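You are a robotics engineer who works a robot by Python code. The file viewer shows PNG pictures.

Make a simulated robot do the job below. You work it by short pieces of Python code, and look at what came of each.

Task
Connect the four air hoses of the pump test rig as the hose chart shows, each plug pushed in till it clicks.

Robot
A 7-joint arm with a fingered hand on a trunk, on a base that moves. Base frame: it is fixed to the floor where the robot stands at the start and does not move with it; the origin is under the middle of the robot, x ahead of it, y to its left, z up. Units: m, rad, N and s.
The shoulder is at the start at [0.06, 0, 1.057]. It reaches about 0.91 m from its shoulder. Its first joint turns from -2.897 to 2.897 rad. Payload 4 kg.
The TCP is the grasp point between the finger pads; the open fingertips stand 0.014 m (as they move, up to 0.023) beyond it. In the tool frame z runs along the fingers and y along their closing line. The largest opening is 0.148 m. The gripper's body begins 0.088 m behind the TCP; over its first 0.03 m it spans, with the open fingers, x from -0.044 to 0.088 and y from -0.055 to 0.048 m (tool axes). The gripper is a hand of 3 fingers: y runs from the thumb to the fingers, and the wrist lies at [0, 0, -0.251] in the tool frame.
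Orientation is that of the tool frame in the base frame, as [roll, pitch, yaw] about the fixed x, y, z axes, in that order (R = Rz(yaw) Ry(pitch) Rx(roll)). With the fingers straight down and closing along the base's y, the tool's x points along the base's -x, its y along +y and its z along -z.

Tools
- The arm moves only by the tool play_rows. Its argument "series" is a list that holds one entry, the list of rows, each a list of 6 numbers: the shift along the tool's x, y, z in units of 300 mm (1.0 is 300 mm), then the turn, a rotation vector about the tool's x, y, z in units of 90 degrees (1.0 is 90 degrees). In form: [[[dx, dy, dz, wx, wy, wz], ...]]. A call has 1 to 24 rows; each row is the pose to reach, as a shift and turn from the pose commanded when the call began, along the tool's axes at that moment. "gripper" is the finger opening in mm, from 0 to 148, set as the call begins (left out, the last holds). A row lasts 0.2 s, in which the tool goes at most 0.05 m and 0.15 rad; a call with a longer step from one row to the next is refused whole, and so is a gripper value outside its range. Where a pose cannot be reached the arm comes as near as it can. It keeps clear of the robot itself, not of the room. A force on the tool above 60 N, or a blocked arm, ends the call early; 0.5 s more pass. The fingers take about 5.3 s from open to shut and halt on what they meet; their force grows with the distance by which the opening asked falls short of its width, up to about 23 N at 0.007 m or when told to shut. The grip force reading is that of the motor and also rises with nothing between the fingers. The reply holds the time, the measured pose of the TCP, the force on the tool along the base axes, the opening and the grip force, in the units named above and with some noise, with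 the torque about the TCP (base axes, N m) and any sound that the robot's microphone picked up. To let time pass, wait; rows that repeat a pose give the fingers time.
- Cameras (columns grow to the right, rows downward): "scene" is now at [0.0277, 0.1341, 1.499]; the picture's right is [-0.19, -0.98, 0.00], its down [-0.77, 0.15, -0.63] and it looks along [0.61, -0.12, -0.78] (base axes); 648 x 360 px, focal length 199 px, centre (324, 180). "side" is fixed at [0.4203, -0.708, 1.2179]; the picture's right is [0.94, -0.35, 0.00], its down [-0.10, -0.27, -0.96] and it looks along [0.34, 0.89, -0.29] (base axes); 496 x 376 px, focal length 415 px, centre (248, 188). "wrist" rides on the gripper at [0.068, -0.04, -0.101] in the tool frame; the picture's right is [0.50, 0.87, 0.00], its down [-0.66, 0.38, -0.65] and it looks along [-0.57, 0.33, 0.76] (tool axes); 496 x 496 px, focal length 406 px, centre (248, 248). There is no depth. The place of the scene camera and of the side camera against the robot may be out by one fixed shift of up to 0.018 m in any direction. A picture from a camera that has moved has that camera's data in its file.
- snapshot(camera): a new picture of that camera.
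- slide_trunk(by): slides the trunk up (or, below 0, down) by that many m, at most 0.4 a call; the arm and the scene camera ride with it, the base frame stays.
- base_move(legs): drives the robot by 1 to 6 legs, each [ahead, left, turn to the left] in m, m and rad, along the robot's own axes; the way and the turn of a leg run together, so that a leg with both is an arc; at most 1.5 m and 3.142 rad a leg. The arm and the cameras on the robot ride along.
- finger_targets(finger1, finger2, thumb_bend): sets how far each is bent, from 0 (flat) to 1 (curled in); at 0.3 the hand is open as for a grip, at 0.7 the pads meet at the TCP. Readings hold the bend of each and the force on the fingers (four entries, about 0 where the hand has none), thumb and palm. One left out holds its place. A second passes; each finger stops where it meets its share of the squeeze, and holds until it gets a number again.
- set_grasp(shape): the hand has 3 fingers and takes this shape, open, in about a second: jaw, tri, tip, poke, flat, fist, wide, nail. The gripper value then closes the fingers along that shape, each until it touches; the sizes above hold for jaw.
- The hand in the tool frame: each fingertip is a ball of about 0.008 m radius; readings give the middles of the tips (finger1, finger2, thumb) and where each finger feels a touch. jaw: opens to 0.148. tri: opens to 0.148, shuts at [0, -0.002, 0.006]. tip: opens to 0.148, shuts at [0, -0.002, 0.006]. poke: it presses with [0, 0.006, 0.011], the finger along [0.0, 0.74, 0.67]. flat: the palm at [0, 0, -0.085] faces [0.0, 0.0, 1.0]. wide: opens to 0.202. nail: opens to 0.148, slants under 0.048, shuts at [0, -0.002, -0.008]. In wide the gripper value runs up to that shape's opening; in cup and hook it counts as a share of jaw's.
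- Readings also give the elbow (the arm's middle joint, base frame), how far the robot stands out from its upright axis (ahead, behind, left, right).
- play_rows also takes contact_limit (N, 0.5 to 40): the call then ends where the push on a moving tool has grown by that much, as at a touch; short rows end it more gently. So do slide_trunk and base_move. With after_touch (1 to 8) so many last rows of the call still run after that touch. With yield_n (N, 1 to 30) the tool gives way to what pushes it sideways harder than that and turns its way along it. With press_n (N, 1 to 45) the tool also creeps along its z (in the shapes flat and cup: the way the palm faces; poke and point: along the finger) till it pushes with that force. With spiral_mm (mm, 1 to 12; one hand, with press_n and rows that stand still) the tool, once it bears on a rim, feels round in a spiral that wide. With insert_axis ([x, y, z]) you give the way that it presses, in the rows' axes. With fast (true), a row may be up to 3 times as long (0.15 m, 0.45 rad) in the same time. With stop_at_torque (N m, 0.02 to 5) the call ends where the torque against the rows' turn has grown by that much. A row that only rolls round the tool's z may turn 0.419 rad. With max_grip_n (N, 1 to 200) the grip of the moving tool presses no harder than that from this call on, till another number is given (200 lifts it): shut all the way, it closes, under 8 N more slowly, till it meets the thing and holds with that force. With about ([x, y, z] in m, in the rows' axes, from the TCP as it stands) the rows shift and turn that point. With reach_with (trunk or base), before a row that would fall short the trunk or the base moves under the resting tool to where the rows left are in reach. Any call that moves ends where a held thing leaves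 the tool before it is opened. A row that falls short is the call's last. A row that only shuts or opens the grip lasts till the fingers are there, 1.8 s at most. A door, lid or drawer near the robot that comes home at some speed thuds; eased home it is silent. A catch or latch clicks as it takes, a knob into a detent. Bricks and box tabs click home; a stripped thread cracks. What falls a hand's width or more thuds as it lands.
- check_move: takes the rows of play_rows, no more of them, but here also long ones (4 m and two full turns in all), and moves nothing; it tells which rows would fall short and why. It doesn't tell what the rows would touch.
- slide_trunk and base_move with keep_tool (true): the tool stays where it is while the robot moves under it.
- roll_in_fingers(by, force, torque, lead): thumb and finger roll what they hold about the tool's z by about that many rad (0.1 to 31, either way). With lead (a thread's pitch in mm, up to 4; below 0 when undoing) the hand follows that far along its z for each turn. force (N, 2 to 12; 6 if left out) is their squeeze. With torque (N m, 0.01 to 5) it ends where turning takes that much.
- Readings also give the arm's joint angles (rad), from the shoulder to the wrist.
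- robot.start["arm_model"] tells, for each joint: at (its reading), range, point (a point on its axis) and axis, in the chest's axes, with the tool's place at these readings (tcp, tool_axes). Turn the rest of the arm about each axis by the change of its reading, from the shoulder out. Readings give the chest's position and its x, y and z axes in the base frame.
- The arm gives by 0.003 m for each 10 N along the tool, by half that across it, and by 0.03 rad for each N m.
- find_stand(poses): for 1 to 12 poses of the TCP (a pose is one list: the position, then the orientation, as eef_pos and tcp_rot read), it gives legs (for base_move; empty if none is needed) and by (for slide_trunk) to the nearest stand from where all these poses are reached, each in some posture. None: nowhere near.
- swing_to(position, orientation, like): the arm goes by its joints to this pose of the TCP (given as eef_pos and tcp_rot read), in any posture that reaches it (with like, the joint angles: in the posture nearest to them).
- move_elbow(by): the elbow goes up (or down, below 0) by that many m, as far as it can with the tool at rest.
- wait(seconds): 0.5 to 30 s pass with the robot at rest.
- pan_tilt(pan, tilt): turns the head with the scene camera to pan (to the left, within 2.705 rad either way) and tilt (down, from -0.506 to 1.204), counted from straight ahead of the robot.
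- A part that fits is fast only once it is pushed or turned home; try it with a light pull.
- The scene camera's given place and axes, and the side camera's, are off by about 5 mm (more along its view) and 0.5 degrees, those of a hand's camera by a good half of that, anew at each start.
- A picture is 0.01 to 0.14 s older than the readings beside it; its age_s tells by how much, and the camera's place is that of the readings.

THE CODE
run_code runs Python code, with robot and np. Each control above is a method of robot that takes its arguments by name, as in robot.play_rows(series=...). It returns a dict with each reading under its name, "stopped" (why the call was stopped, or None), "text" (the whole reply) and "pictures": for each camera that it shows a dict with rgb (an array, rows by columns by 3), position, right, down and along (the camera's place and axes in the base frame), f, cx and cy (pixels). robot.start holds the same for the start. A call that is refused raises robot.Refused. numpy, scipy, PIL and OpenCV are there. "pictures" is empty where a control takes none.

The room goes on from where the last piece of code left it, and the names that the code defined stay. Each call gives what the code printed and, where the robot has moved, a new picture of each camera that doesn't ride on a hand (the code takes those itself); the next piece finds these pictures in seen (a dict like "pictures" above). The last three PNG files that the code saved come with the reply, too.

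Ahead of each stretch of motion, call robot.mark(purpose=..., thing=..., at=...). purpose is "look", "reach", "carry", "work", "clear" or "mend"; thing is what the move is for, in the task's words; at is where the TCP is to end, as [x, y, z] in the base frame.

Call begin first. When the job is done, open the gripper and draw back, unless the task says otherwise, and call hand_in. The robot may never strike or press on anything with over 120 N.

Request:
begin()

```text
The code runs in /workdir/runs/start0.
time: 0.0
eef_pos: [0.3824, 0.1843, 1.1211]
tcp_rot: [3.141, 0.0, 3.142]
force: [0.1, -0.4, -0.8]
moment: [-0.01, 0.0, 0.01]
grip_width: 0.1478
grip_force: 0.0
shape: jaw
bend: [0.3, 0.3, 0.3]
finger forces: [0.1, 0.0, 0.0, 0.1, 0.0, 0.1]
fingertips: [[0.0707, 0.0408, 0.0057], [-0.0712, 0.0412, 0.0057], [-0.0002, -0.0821, 0.0064]]
joint angles: [-0.794, 0.033, -0.283, 1.716, 0.009, 1.395, -1.061]
elbow: [0.0999, 0.0264, 1.3932]
trunk travel left (down, up): [-0.492, 0.098]
robot x, y, heading: [-0.0025, 0.0009, 0.001]
stands out: [0.466, 0.285, 0.324, 0.261]
chest position: [0.0, -0.0007, 1.0576]
chest axes: [[1.0, 0.0, 0.0], [0.0, 1.0, -0.0001], [0.0, 0.0001, 1.0]]
head pan, tilt: [-0.192, 0.895]
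at 0 s; pictures: scene, side
```

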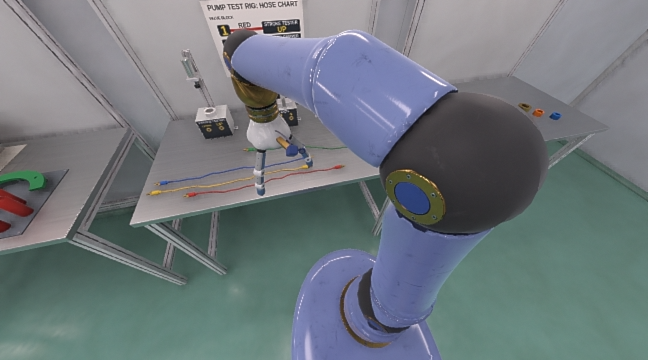

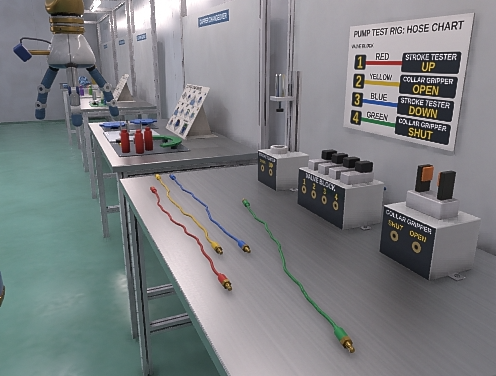

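```python
from PIL import Image
import cv2, json
print(robot.start.keys())
print(robot.start['arm_model'])
def save(p,name,scale=2,crop=None):
    im=Image.fromarray(np.asarray(p['rgb']).astype(np.uint8))
    if crop: im=im.crop(crop)
    im=im.resize((int(im.width*scale),int(im.height*scale)),Image.LANCZOS); im.save(name)
P0={}
for c in ['scene','side','wrist']:
    r=robot.snapshot(camera=c); p=r['pictures'][c]; P0[c]=p
    print(c,{k:v for k,v in p.items() if k!='rgb'})
save(P0['scene'],'a.png',3); save(P0['side'],'b.png',3); save(P0['wrist'],'c.png',2)
```

```text
dict_keys(['stopped', 'text', 'time', 'eef_pos', 'tcp_rot', 'force', 'moment', 'grip_width', 'grip_force', 'shape', 'bend', 'finger forces', 'fingertips', 'joint angles', 'elbow', 'trunk travel left (down, up)', 'robot x, y, heading', 'stands out', 'chest position', 'chest axes', 'head pan, tilt', 'pictures', 'arm_model'])
{'at': [-0.79378, 0.03299, -0.28257, 1.71496, 0.00942, 1.39522, -1.06099], 'range': [[-2.86234, 2.86234], [-1.46608, 2.05949], [-2.56563, 2.56563], [0.03491, 2.56563], [-2.86234, 2.86234], [-2.00713, 2.00713], [-3.00197, 3.00197]], 'point': [[0.06, -0.0001, -0.1617], [0.06, -0.0001, 0.0002], [0.0623, 0.0022, 0.1011], [0.0996, 0.0256, 0.3355], [0.1939, 0.0787, 0.3533], [0.3829, 0.1844, 0.3149], [0.3829, 0.1844, 0.2449]], 'axis': [[0.0, 0.0001, -1.0], [-0.713, 0.7012, 0.0001], [0.0231, 0.0233, 0.9995], [-0.4893, 0.872, -0.0091], [0.8594, 0.4804, -0.1748], [-0.4879, 0.8729, 0.0001], [-0.0001, 0.0001, -1.0]], 'slides': [False, False, False, False, False, False, False], 'tcp': [0.3829, 0.1844, 0.0642], 'tool_axes': [[-1.0, 0.0, 0.0001], [0.0, 1.0, 0.0001], [-0.0001, 0.0001, -1.0]]}
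scene {'position': array([0.0277, 0.1341, 1.499 ]), 'right': array([-1.902e-01, -9.817e-01,  1.000e-04]), 'down': array([-0.7657,  0.1483, -0.6258]), 'along': array([ 0.6144, -0.1191, -0.78  ]), 'f': 199.2, 'cx': 324.0, 'cy': 180.0, 'age_s': 0.045}
side {'position': array([ 0.4203, -0.708 ,  1.2179]), 'right': array([ 0.9362, -0.3516,  0.    ]), 'down': array([-0.1032, -0.2748, -0.956 ]), 'along': array([ 0.3361,  0.8949, -0.2935]), 'f': 415.1, 'cx': 248.0, 'cy': 188.0, 'age_s': 0.039}
wrist {'position': array([0.3145, 0.1441, 1.2213]), 'right': array([-0.4991,  0.8665, -0.0016]), 'down': array([0.655 , 0.3785, 0.654 ]), 'along': array([ 0.5673,  0.3253, -0.7565]), 'f': 405.5, 'cx': 248.0, 'cy': 248.0, 'age_s': 0.052}
at 0 s; pictures: a.png, b.png, c.png
```

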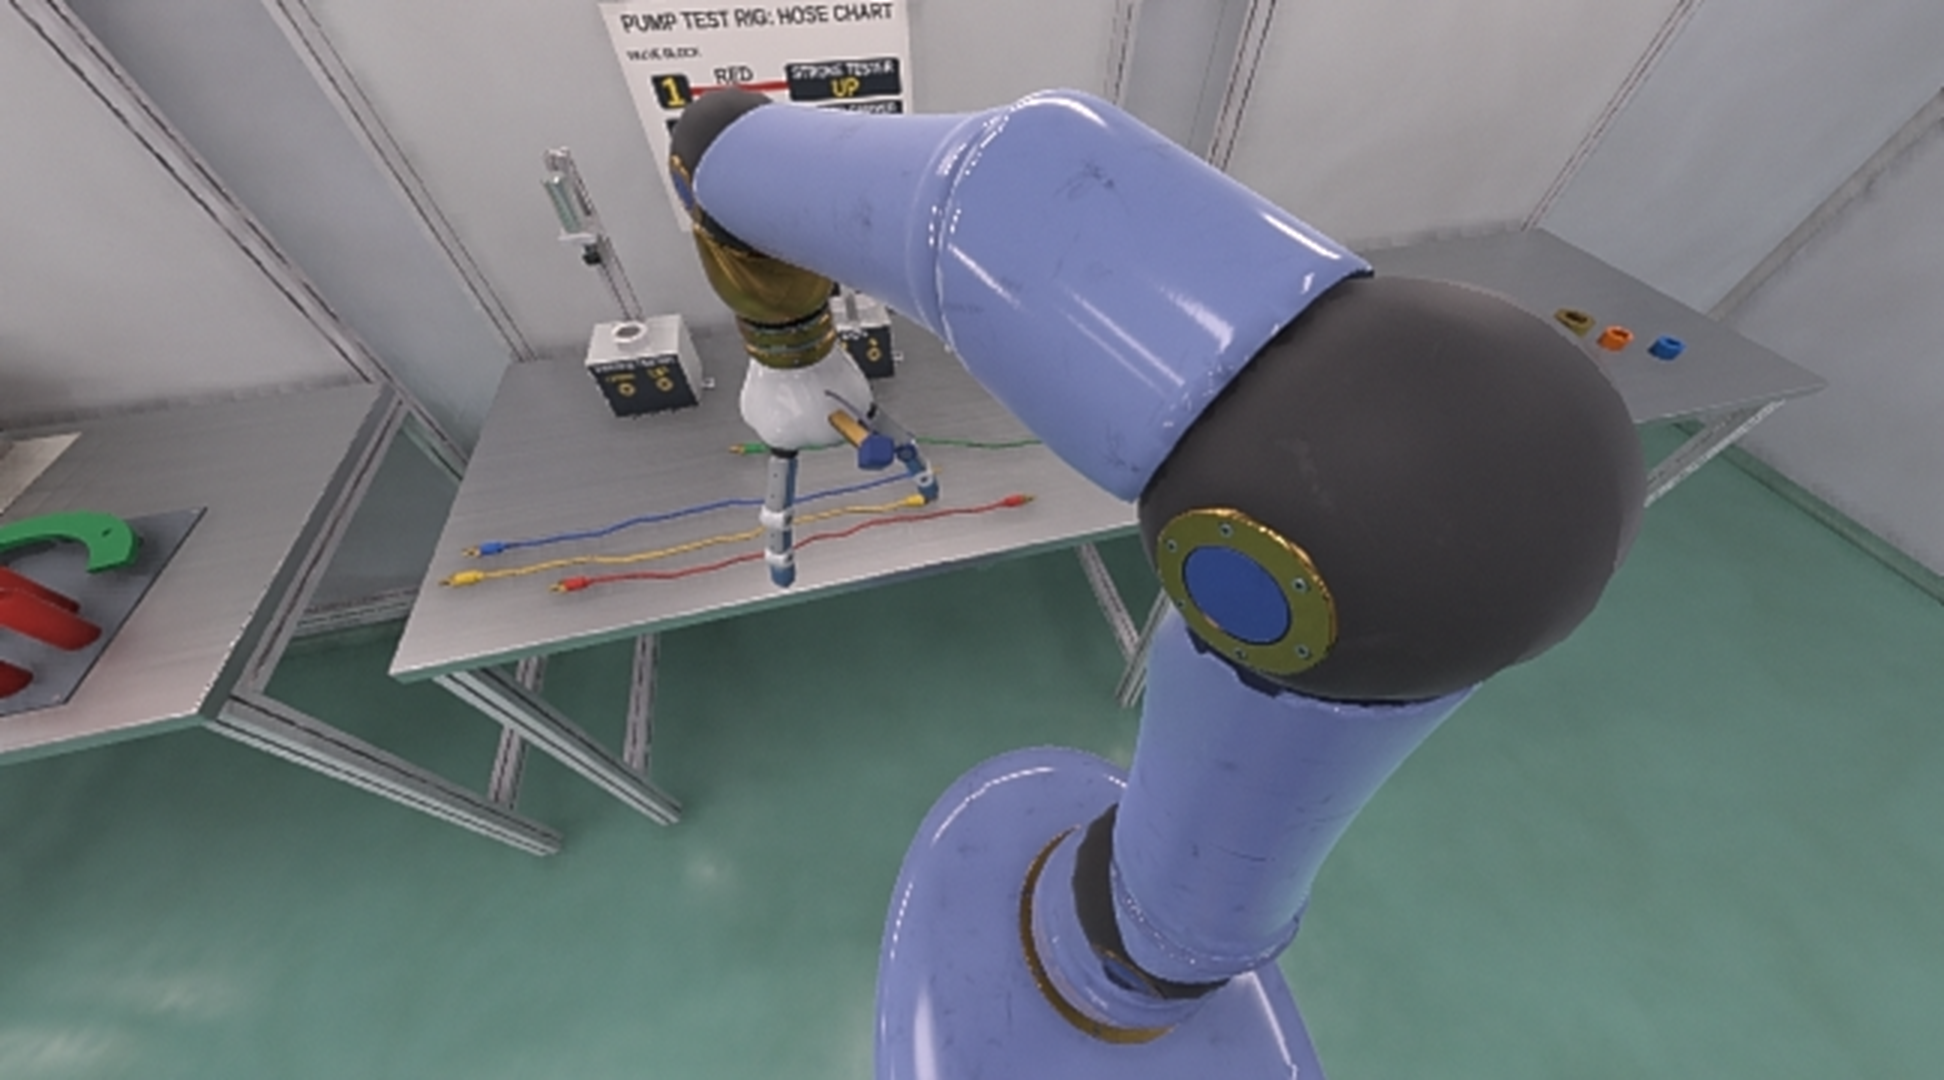

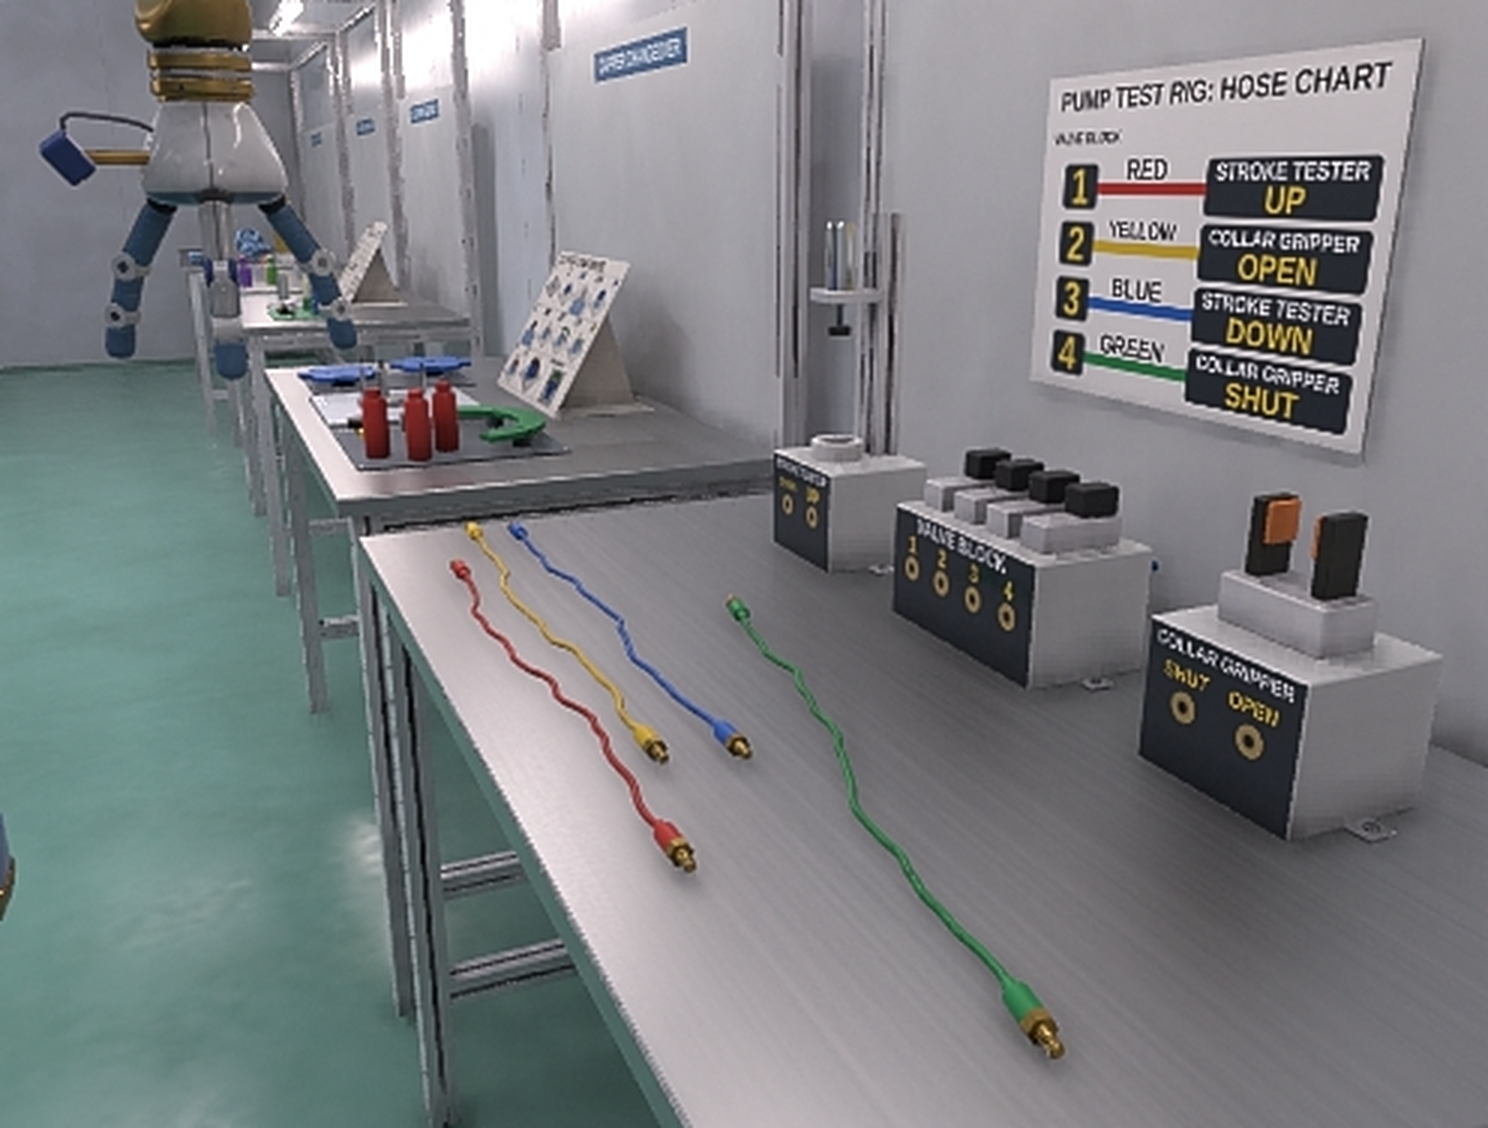

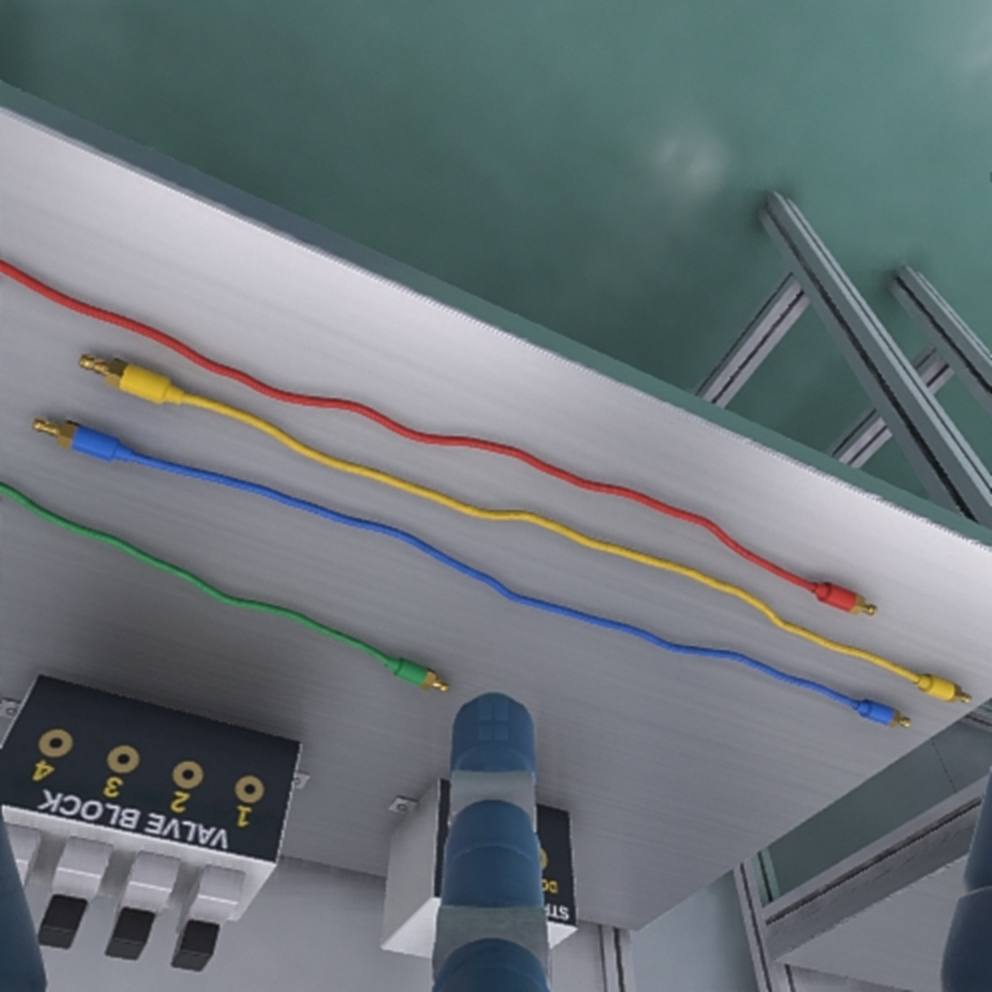

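```python
from PIL import ImageDraw
def snap(c,n=6):
    ps=[robot.snapshot(camera=c)['pictures'][c] for _ in range(n)]
    p=dict(ps[-1]); p['rgb']=np.mean([np.asarray(q['rgb'],float) for q in ps],0)
    for k in ['position','right','down','along']: p[k]=np.mean([q[k] for q in ps],0)
    return p
def zoom(p,crop,scale,grid=10,pts=None,gamma=1.0):
    a=np.clip(np.asarray(p['rgb'],float),0,255)
    a=255*(a/255)**gamma
    im=Image.fromarray(a.astype(np.uint8)).crop(crop)
    im=im.resize((int(im.width*scale),int(im.height*scale)),Image.BICUBIC)
    d=ImageDraw.Draw(im)
    if grid:
        for u in range((crop[0]//grid+1)*grid,crop[2],grid):
            x=(u-crop[0])*scale; d.line([(x,0),(x,8)],fill=(255,255,0)); d.text((x+2,8),str(u),fill=(255,255,0))
        for v in range((crop[1]//grid+1)*grid,crop[3],grid):
            y=(v-crop[1])*scale; d.line([(0,y),(8,y)],fill=(255,255,0)); d.text((10,y-4),str(v),fill=(255,255,0))
    if pts is not None:
        for u,v in pts:
            x=(u-crop[0])*scale;y=(v-crop[1])*scale
            d.line([(x-5,y),(x+5,y)],fill=(255,0,255)); d.line([(x,y-5),(x,y+5)],fill=(255,0,255))
    return im
def ray(p,u,v):
    d=p['along']+p['right']*(u-p['cx'])/p['f']+p['down']*(v-p['cy'])/p['f']
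    return np.array(p['position']),d/np.linalg.norm(d)
def proj(p,X):
    d=np.asarray(X)-p['position']; z=d@p['along']
    return np.array([p['cx']+p['f']*(d@p['right'])/z,p['cy']+p['f']*(d@p['down'])/z]).T
def tri(obs):
    A=np.zeros((3,3));b=np.zeros(3)
    for p,u,v in obs:
        o,d=ray(p,u,v);M=np.eye(3)-np.outer(d,d);A+=M;b+=M@o
    X=np.linalg.solve(A,b)
    return X,[np.round(proj(p,X)-[u,v],1) for p,u,v in obs]
def onplane(p,u,v,val,ax=2):
    o,d=ray(p,u,v); return o+d*(val-o[ax])/d[ax]
np.set_printoptions(precision=4,suppress=True,linewidth=150)
for c in P0: P0[c]=snap(c,10)
print(robot.snapshot(camera='side')['text'])
zoom(P0['side'],(250,130,490,290),6).save('a.png')
zoom(P0['side'],(140,165,370,365),6).save('b.png')
zoom(P0['scene'],(130,90,370,230),6).save('c.png')
```

```text
taken
at 0 s; pictures: a.png, b.png, c.png
```

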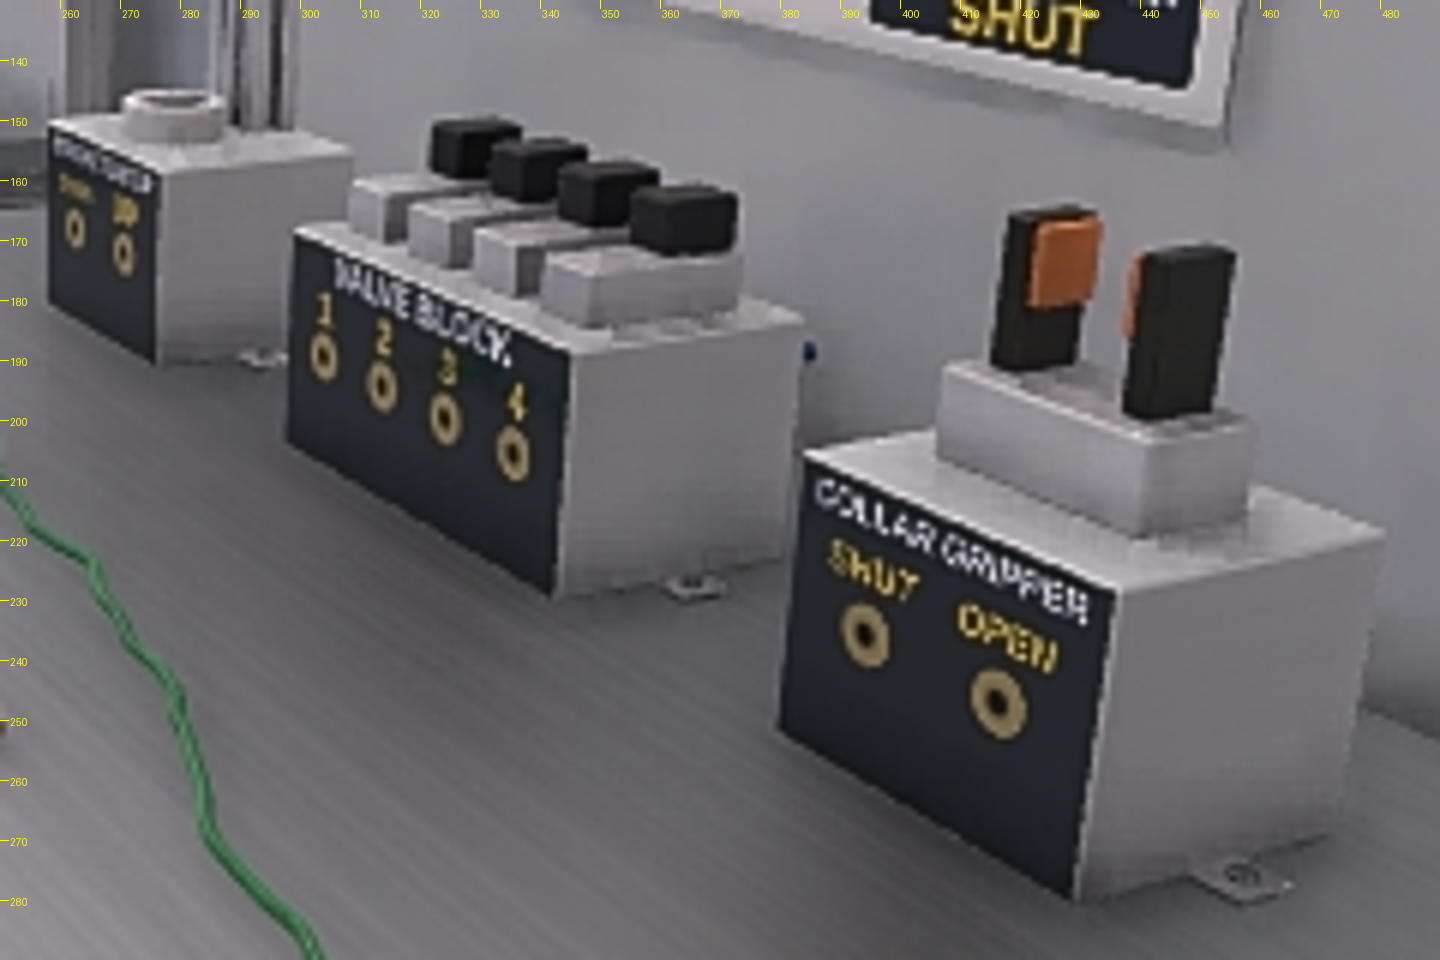

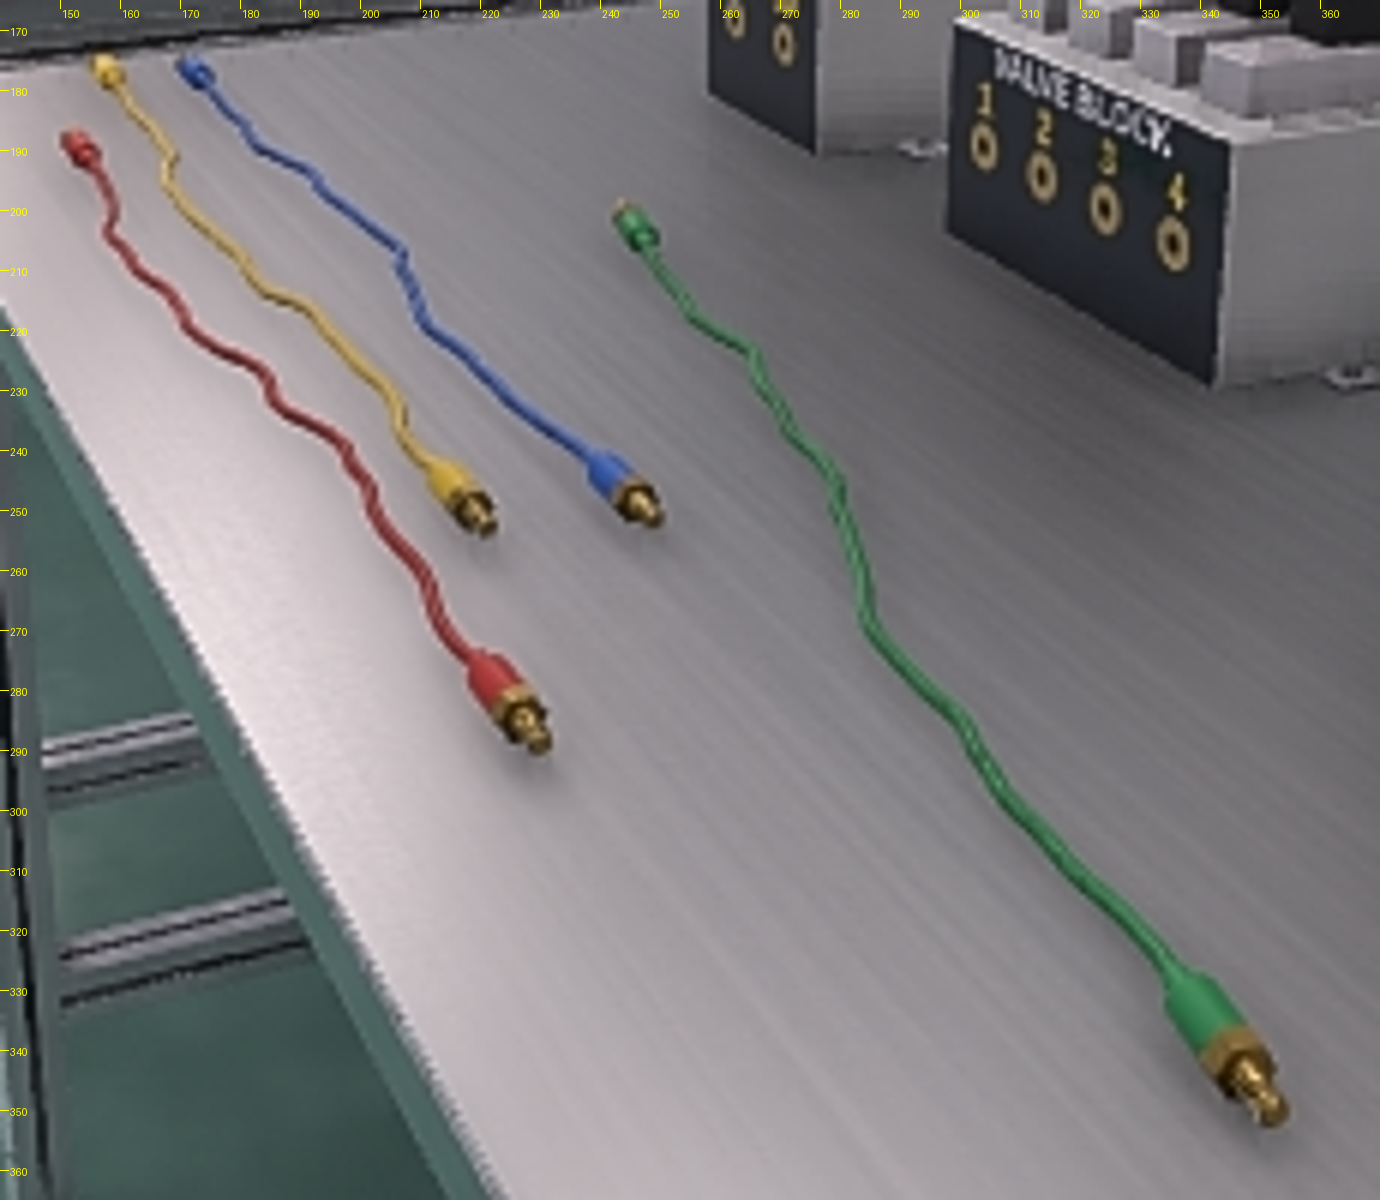

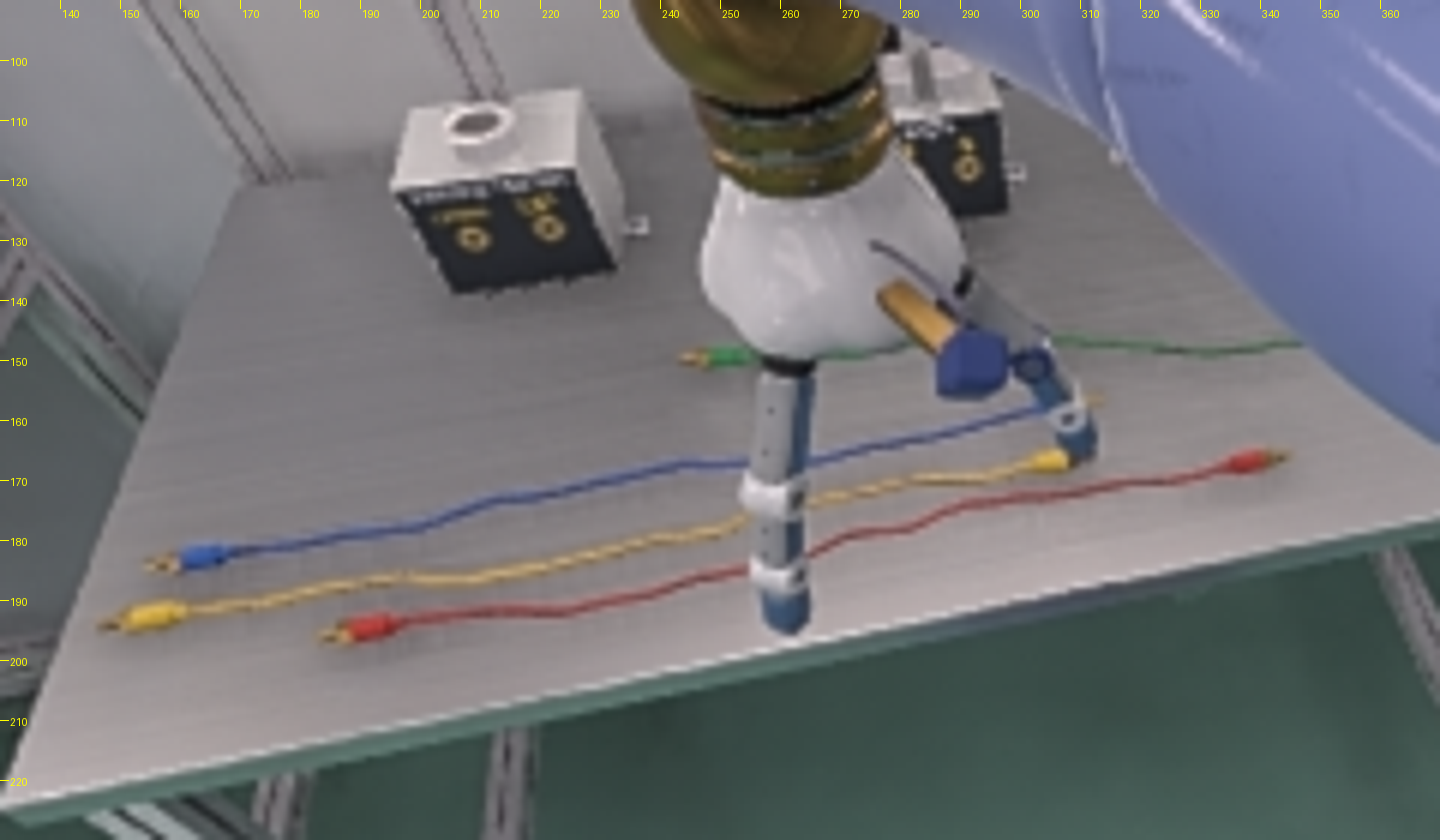

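```python
S,C,W=P0['side'],P0['scene'],P0['wrist']
sa=lambda x,y:(S,250+x/6,130+y/6)
sb=lambda x,y:(S,140+x/6,165+y/6)
cc=lambda x,y:(C,130+x/6,90+y/6)
ww=lambda x,y:(W,x/2,y/2)
O={'p1':[sa(323,357),ww(249,789)],'p2':[sa(382,387),ww(187.5,774)],'p3':[sa(445,419),ww(123,759)],'p4':[sa(513,453),ww(56,743),cc(967,167)],
'down':[sa(75,229),cc(473,238)],'up':[sa(124,254),cc(548,228)],
'redL':[sb(78,146),cc(370,628),ww(838,597)],'yelL':[sb(107,71),cc(150,616),ww(939,688)],'bluL':[sb(195,71),cc(201,557),ww(878,713)],'grnL':[sb(633,224),cc(728,356),ww(411,672)],
'yelR':[sb(452,481),cc(1050,461),ww(144,383)],'bluR':[sb(613,474),ww(95,442)],'redR':[sb(497,680),cc(1247,461)],
'yelRtip':[sb(487,526),ww(83,361)],'bluRtip':[sb(653,517),ww(36,425),cc(1103,398)],
'vbBL':[sa(287,440),ww(301,743)],'vbBR':[sa(556,598),ww(40,675),cc(1007,212)],'vbTL':[sa(294,233),ww(276,864)],
'stBR':[sa(158,365),ww(442,780),cc(617,270)],'stBL':[sa(49,302),ww(569,812),cc(452,294)]}
for k,o in O.items():
    print(k,*tri(o))
    if len(o)==3: print('     S-C',tri([q for q in o if q[0] is not W])[0],'S-W',tri([q for q in o if q[0] is not C])[0])
```

```text
p1 [0.9575 0.2774 0.872 ] [array([-0. ,  0.1]), array([-0.1,  0.2])]
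p2 [0.9602 0.2266 0.8721] [array([-0.1,  0.2]), array([-0.1,  0.3])]
p3 [0.9627 0.1759 0.8727] [array([-0.1,  0.2]), array([-0.1,  0.3])]
p4 [0.9677 0.128  0.8737] [array([ 0.3, -0.3]), array([0.9, 2. ]), array([0.5, 0.6])]
     S-C [0.9697 0.1303 0.8739] S-W [0.965  0.1256 0.8733]
down [0.9451 0.5457 0.8736] [array([ 0.5, -0.8]), array([0.2, 0.6])]
up [0.9489 0.4862 0.8731] [array([ 0.4, -0.7]), array([0.1, 0.5])]
redL [0.578  0.5758 0.8273] [array([-0.8,  0. ]), array([-0.1,  1.2]), array([-3.3,  3.5])]
     S-C [0.5813 0.5748 0.8285] S-W [0.578  0.5826 0.8226]
yelL [0.617  0.7265 0.8265] [array([-0.6, -0.3]), array([-0.3,  1.4]), array([-3.7,  2.6])]
     S-C [0.6202 0.7248 0.8275] S-W [0.6184 0.7399 0.8195]
bluL [0.6657 0.7087 0.8266] [array([-0.5, -0.3]), array([-0.5,  1.3]), array([-3.8,  2. ])]
     S-C [0.6685 0.706  0.8277] S-W [0.6683 0.7232 0.8193]
grnL [0.808  0.3465 0.8291] [array([-0.2,  0.3]), array([-0.2,  0.7]), array([-1.8,  2.5])]
     S-C [0.8088 0.3449 0.8314] S-W [0.8079 0.3486 0.8269]
yelR [0.6439 0.0989 0.8283] [array([-1.2,  0.9]), array([0.8, 0.6]), array([0.7, 6.1])]
     S-C [0.6476 0.1021 0.8286] S-W [0.6422 0.0961 0.8283]
bluR [0.6997 0.0808 0.8283] [array([-1.4,  1.6]), array([-1.3,  3.5])]
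redR [ 0.6191 -0.0446  0.8292] [array([-0.1,  0.1]), array([-0. , -0.1])]
yelRtip [0.6457 0.062  0.8258] [array([-1.4,  1.4]), array([-1.1,  3.4])]
bluRtip [0.7052 0.0493 0.8269] [array([-0.6,  0.5]), array([0.8, 4.1]), array([0.6, 0.5])]
     S-C [0.7079 0.0516 0.8271] S-W [0.7037 0.0471 0.8268]
vbBL [0.9583 0.3126 0.8185] [array([-0.2,  0.4]), array([-0.2,  0.7])]
vbBR [0.9713 0.0961 0.82  ] [array([0., 0.]), array([1.6, 2.3]), array([0.7, 0.4])]
     S-C [0.9744 0.0997 0.8194] S-W [0.9681 0.0926 0.8205]
vbTL [0.9592 0.3131 0.9242] [array([ 0.1, -0.3]), array([ 0.1, -0.6])]
stBR [0.9529 0.4499 0.8188] [array([ 0.2, -0.2]), array([-1. ,  1.3]), array([-0.1,  0.7])]
     S-C [0.953  0.4485 0.8204] S-W [0.9527 0.4517 0.8168]
stBL [0.9458 0.5882 0.8178] [array([ 0.2, -0.3]), array([-1.2,  1.5]), array([-0. ,  0.9])]
     S-C [0.9462 0.5864 0.8197] S-W [0.9458 0.591  0.8151]
at 0 s; pictures: none, as the robot has not moved
```

```python
from scipy.spatial.transform import Rotation as Rot, Slerp
st=robot.start
R0=Rot.from_euler('xyz',st['tcp_rot']).as_matrix(); p0=np.array(st['eef_pos'])
tips=np.array(st['fingertips'])@R0.T+p0
zoom(S,(0,0,140,140),8,pts=[proj(S,t) for t in tips]+[proj(S,p0),proj(S,p0+[0,0,.085])]).save('a.png')
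def ortho(p,z,x0,x1,y0,y1,res=0.0005,grid=0.01):
    xs=np.arange(x1,x0,-res); ys=np.arange(y1,y0,-res)
    X,Y=np.meshgrid(xs,ys,indexing='ij')
    uv=proj(p,np.stack([X.ravel(),Y.ravel(),np.full(X.size,z)],1))
    a=cv2.remap(np.asarray(p['rgb'],np.float32),(uv[:,0]-.5).reshape(X.shape).astype(np.float32),(uv[:,1]-.5).reshape(X.shape).astype(np.float32),cv2.INTER_CUBIC)
    im=Image.fromarray(np.clip(a,0,255).astype(np.uint8)); d=ImageDraw.Draw(im)
    for x in np.arange(np.ceil(x0/grid)*grid,x1,grid):
        v=(x1-x)/res; d.line([(0,v),(10,v)],fill=(255,255,0)); d.text((12,v-5),'%.3f'%x,fill=(255,255,0))
    for y in np.arange(np.ceil(y0/grid)*grid,y1,grid):
        u=(y1-y)/res; d.line([(u,0),(u,10)],fill=(255,255,0)); d.text((u-12,12),'%.3f'%y,fill=(255,255,0))
    return im
ortho(W,0.828,0.62,0.73,0.03,0.15,0.000125).save('b.png')
ortho(S,0.828,0.48,1.1,-0.4,0.8,0.001,0.05).save('c.png')
for n,q in dict(cgBL=sa(777,727),cgBR=sa(1076,902),vbBL=sa(287,440),vbBR=sa(556,598),stBL=sa(49,302),stBR=sa(158,365)).items(): print(n,onplane(*q,0.8195))
for n,q in dict(shut=sa(866,636),open=sa(998,704),p4=sa(513,453),p1=sa(323,357)).items(): print(n,onplane(*q,0.873))
print(onplane(*sb(1205,1015),0.828),onplane(*sb(1272,1112),0.828))
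```

```text
cgBL [ 0.9802 -0.0349  0.8195]
cgBR [ 0.9887 -0.1726  0.8195]
vbBL [0.9591 0.3128 0.8195]
vbBR [0.9719 0.0972 0.8195]
stBL [0.9416 0.5794 0.8195]
stBR [0.9505 0.446  0.8195]
shut [ 0.9787 -0.077   0.873 ]
open [ 0.9824 -0.1363  0.873 ]
p4 [0.967  0.1281 0.873 ]
p1 [0.9565 0.2753 0.873 ]
[ 0.7353 -0.2628  0.828 ] [ 0.7301 -0.2994  0.828 ]
at 0 s; pictures: a.png, b.png, c.png
```

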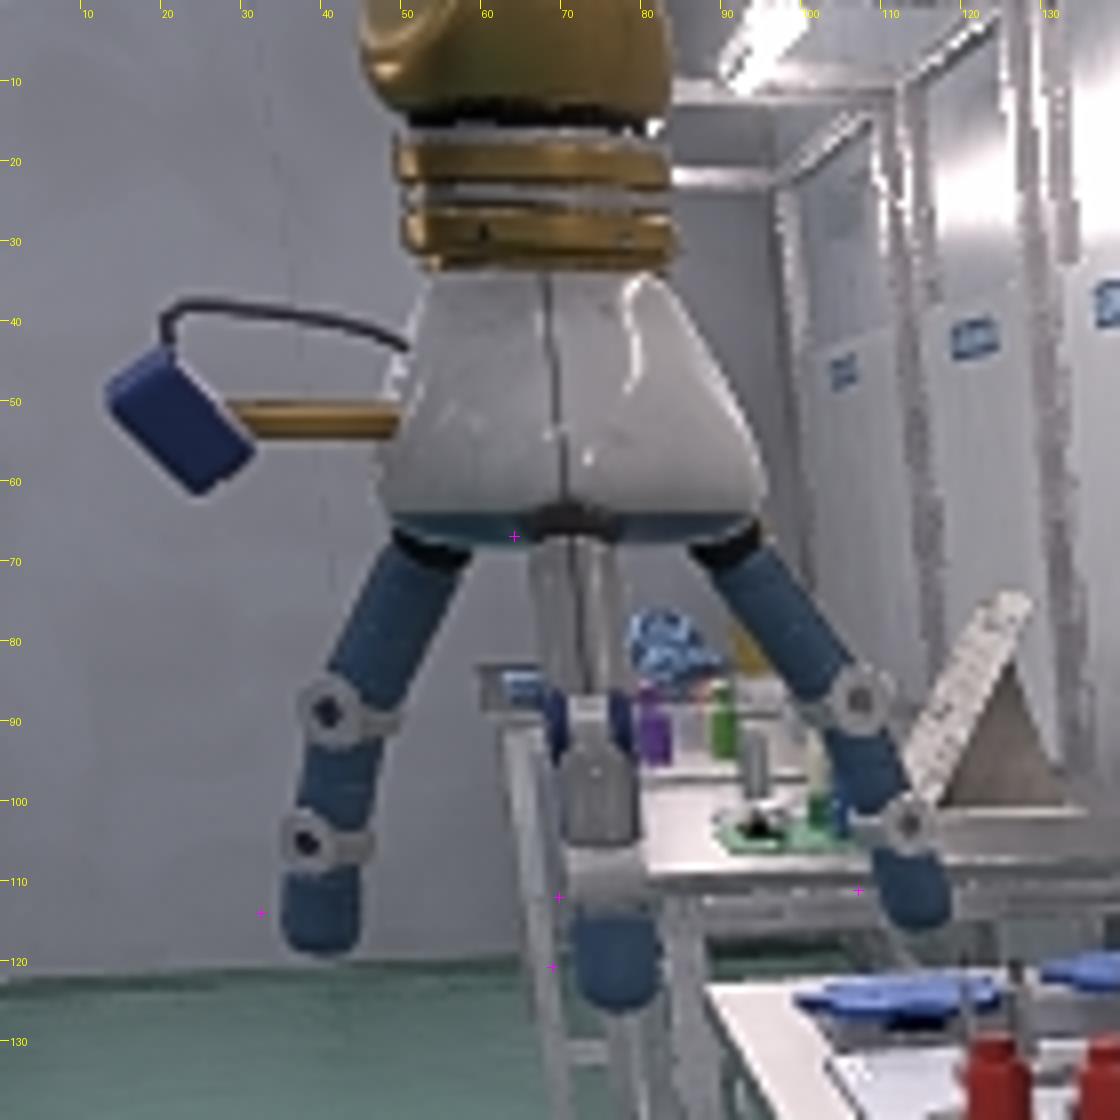

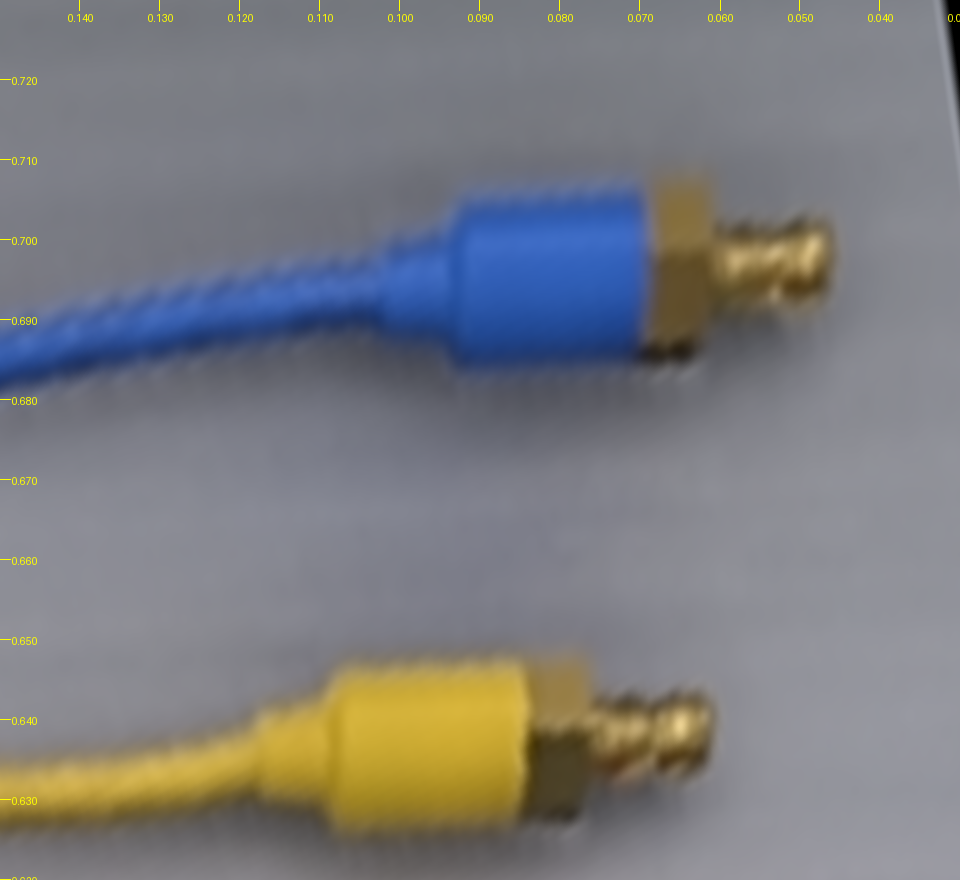

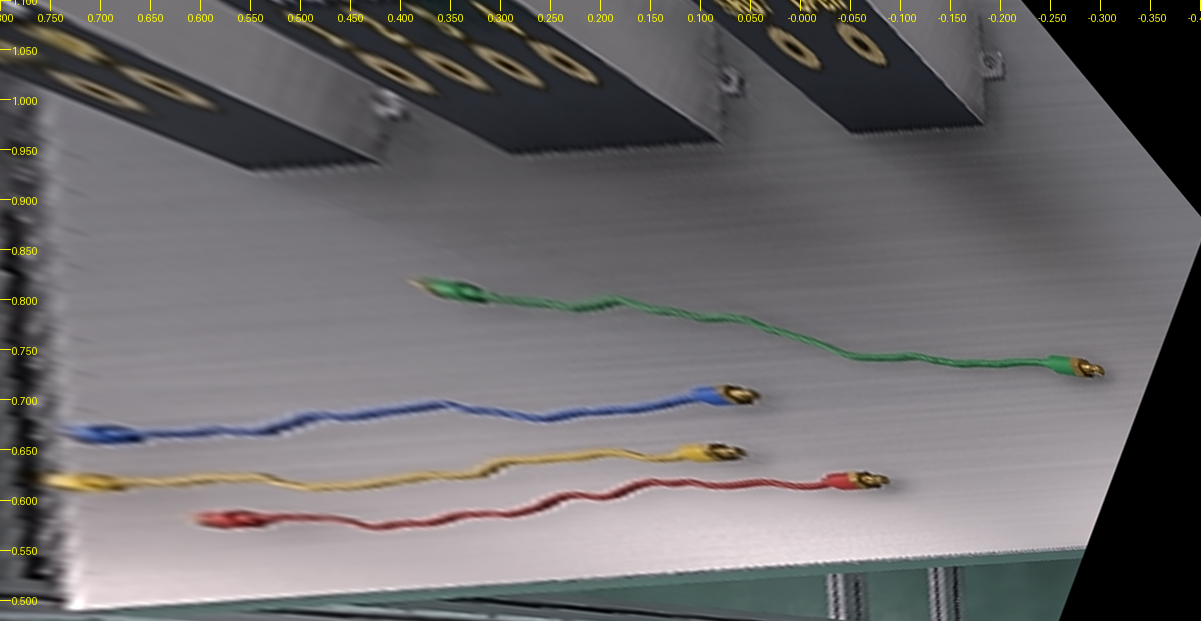

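```python
for q in [ww(0,108),ww(500,330),ww(992,548)]: print(onplane(*q,0.819))
for q in [cc(0,805),cc(700,660),cc(1440,512)]: print(onplane(*q,0.819))
circ=lambda cx,r,z:[proj(C,[cx+r*np.cos(a),r*np.sin(a),z]) for a in np.linspace(-2,2,30)]
zoom(C,(260,220,480,360),5,pts=circ(0.03,0.21,0.87)).save('a.png')
zoom(S,(0,220,160,376),5).save('b.png')
AM=robot.start['arm_model']
def fk(q,chest=np.array([0,0,1.057]),hd=0):
    T=np.eye(4); pts=[]
    for i in range(7):
        a=np.array(AM['axis'][i]);a/=np.linalg.norm(a);p=np.array(AM['point'][i])
        pts.append(T[:3,:3]@p+T[:3,3])
        R=Rot.from_rotvec(a*(q[i]-AM['at'][i])).as_matrix()
        M=np.eye(4);M[:3,:3]=R;M[:3,3]=p-R@p;T=T@M
    Rh=Rot.from_euler('z',hd).as_matrix()
    return Rh@(T[:3,:3]@AM['tcp']+T[:3,3])+chest, Rh@T[:3,:3]@np.array(AM['tool_axes']).T, np.array(pts)@Rh.T+chest
print(fk(robot.start['joint angles'])[:2])
def Rplug(az,tilt,roll=0):
    e=np.array([np.cos(az),np.sin(az),0]);dn=np.array([0,0,-1.])
    z=dn*np.cos(tilt)+e*np.sin(tilt); y=e*np.cos(tilt)-dn*np.sin(tilt)
    return Rot.from_rotvec(e*roll).as_matrix()@np.stack([np.cross(y,z),y,z],1)
eul=lambda R:Rot.from_matrix(R).as_euler('xyz')
for t in (15,25):
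    t=np.radians(t)
    poses=[[0.95,-0.136,0.88,*eul(Rplug(0.057,t))],[0.91,0.546,0.88,*eul(Rplug(0.057,t))],[0.61,0.72,0.835,*eul(Rplug(1.57,t))],[0.73,-0.26,0.835,*eul(Rplug(-1.57,t))]]
    print(robot.find_stand(poses=[list(map(float,p)) for p in poses])['text'])
```

```text
[ 0.5251 -0.0011  0.819 ]
[0.5091 0.258  0.819 ]
[0.4854 0.6386 0.819 ]
[0.4938 0.7778 0.819 ]
[0.5209 0.3575 0.819 ]
[ 0.5505 -0.1762  0.819 ]
(array([0.3828, 0.1841, 1.1209]), array([[-1.    ,  0.0001, -0.0006],
       [ 0.0001,  1.    , -0.0007],
       [ 0.0006, -0.0007, -1.    ]]))
legs: [[0.525, 0.15, 0.0], [0.0, 0.0, 0.262]]
by: -0.2
legs: [[0.45, 0.15, 0.0]]
by: -0.2
at 0 s; pictures: scene, side, a.png, b.png
```

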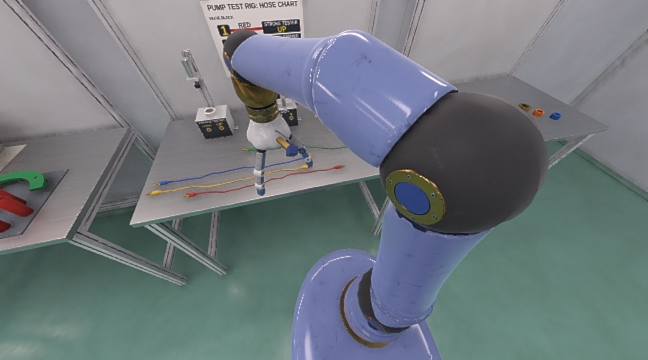

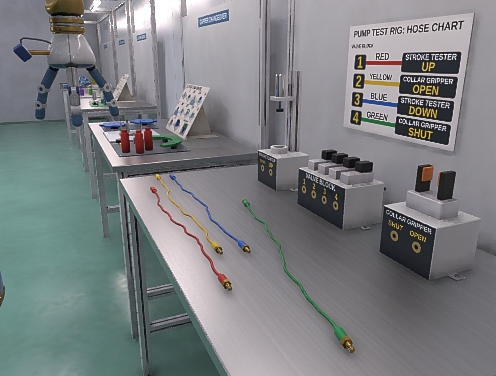

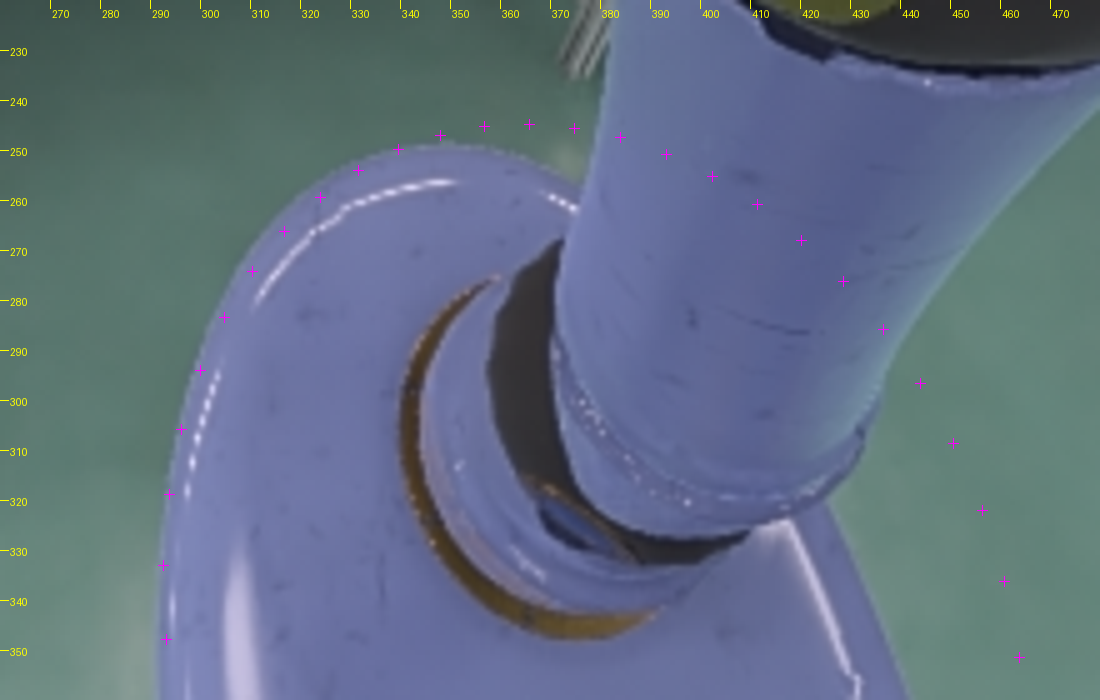

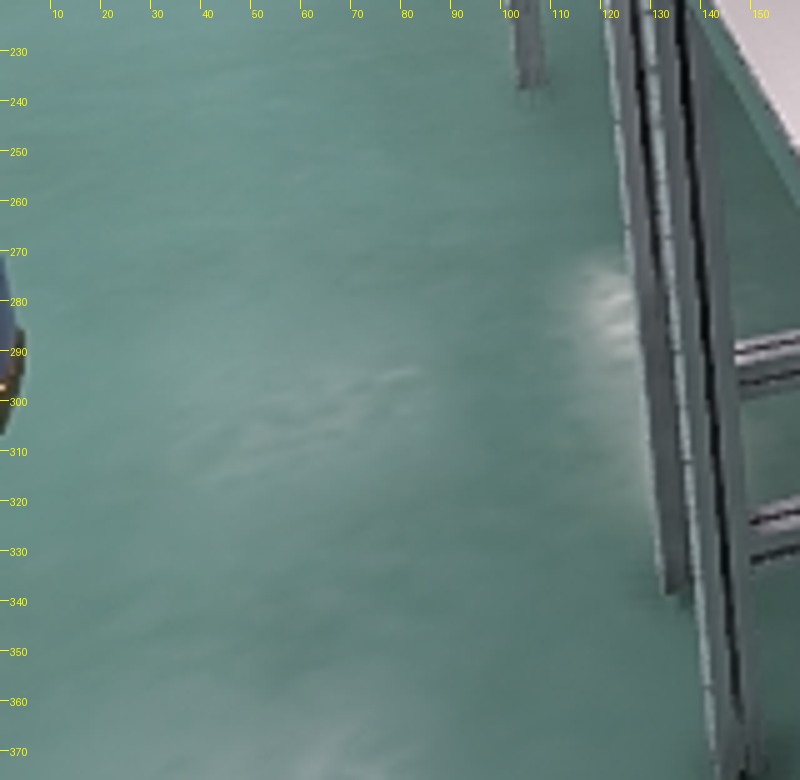

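```python
robot.mark(purpose='reach',thing='left plug of the green hose',at=[0.80,0.34,0.84])
r=robot.finger_targets(finger1=0.59,finger2=0.59,thumb_bend=1.0); print(r['text'])
r=robot.base_move(legs=[[0.22,0.30,0.0]]); print(r['text'])
W1=snap('wrist'); S1=snap('side'); r1=r
save(W1,'a.png',2); zoom(S1,(100,0,260,160),7).save('b.png')
```

```text
time: 1.3
eef_pos: [0.3824, 0.1843, 1.1211]
tcp_rot: [3.141, 0.0, 3.142]
force: [0.4, 0.5, 0.0]
mean force: [0.26, -0.02, -0.11]
moment: [0.0, 0.03, -0.02]
grip_width: 0.0222
grip_force: 0.1
shape: fingers
bend: [0.54, 0.54, 0.72]
finger forces: [0.0, 0.1, 0.1, 0.1, 0.1, 0.1]
fingertips: [[0.0311, 0.0183, 0.0108], [-0.0313, 0.0182, 0.0098], [-0.0005, 0.0047, -0.006]]
joint angles: [-0.794, 0.033, -0.283, 1.716, 0.009, 1.395, -1.061]
elbow: [0.0999, 0.0264, 1.3932]
trunk travel left (down, up): [-0.492, 0.098]
robot x, y, heading: [-0.0025, 0.0009, 0.001]
stands out: [0.447, 0.285, 0.324, 0.261]
chest position: [0.0, -0.0007, 1.0576]
chest axes: [[1.0, 0.0, 0.0], [0.0, 1.0, -0.0001], [0.0, 0.0001, 1.0]]
head pan, tilt: [-0.192, 0.895]
time: 4.0
eef_pos: [0.6006, 0.4827, 1.1214]
tcp_rot: [-3.14, 0.0, -3.136]
force: [0.8, 0.0, 0.2]
moment: [-0.03, 0.03, 0.01]
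grip_width: 0.0378
grip_force: 0.1
shape: fingers
bend: [0.59, 0.59, 1.0]
finger forces: [0.0, 0.1, 0.0, 0.1, 0.0, 0.0]
fingertips: [[0.0248, 0.0148, 0.0056], [-0.0251, 0.0137, 0.006], [-0.0007, 0.0275, -0.0376]]
joint angles: [-0.794, 0.033, -0.283, 1.716, 0.009, 1.395, -1.061]
elbow: [0.3179, 0.3222, 1.3935]
trunk travel left (down, up): [-0.492, 0.098]
robot x, y, heading: [0.2166, 0.2956, 0.012]
stands out: [0.446, 0.339, 0.324, 0.305]
chest position: [0.2174, 0.2969, 1.0579]
chest axes: [[1.0, 0.0075, 0.0], [-0.0075, 1.0, 0.0], [0.0, 0.0, 1.0]]
head pan, tilt: [-0.192, 0.895]
at 4 s; pictures: scene, side, a.png, b.png
```

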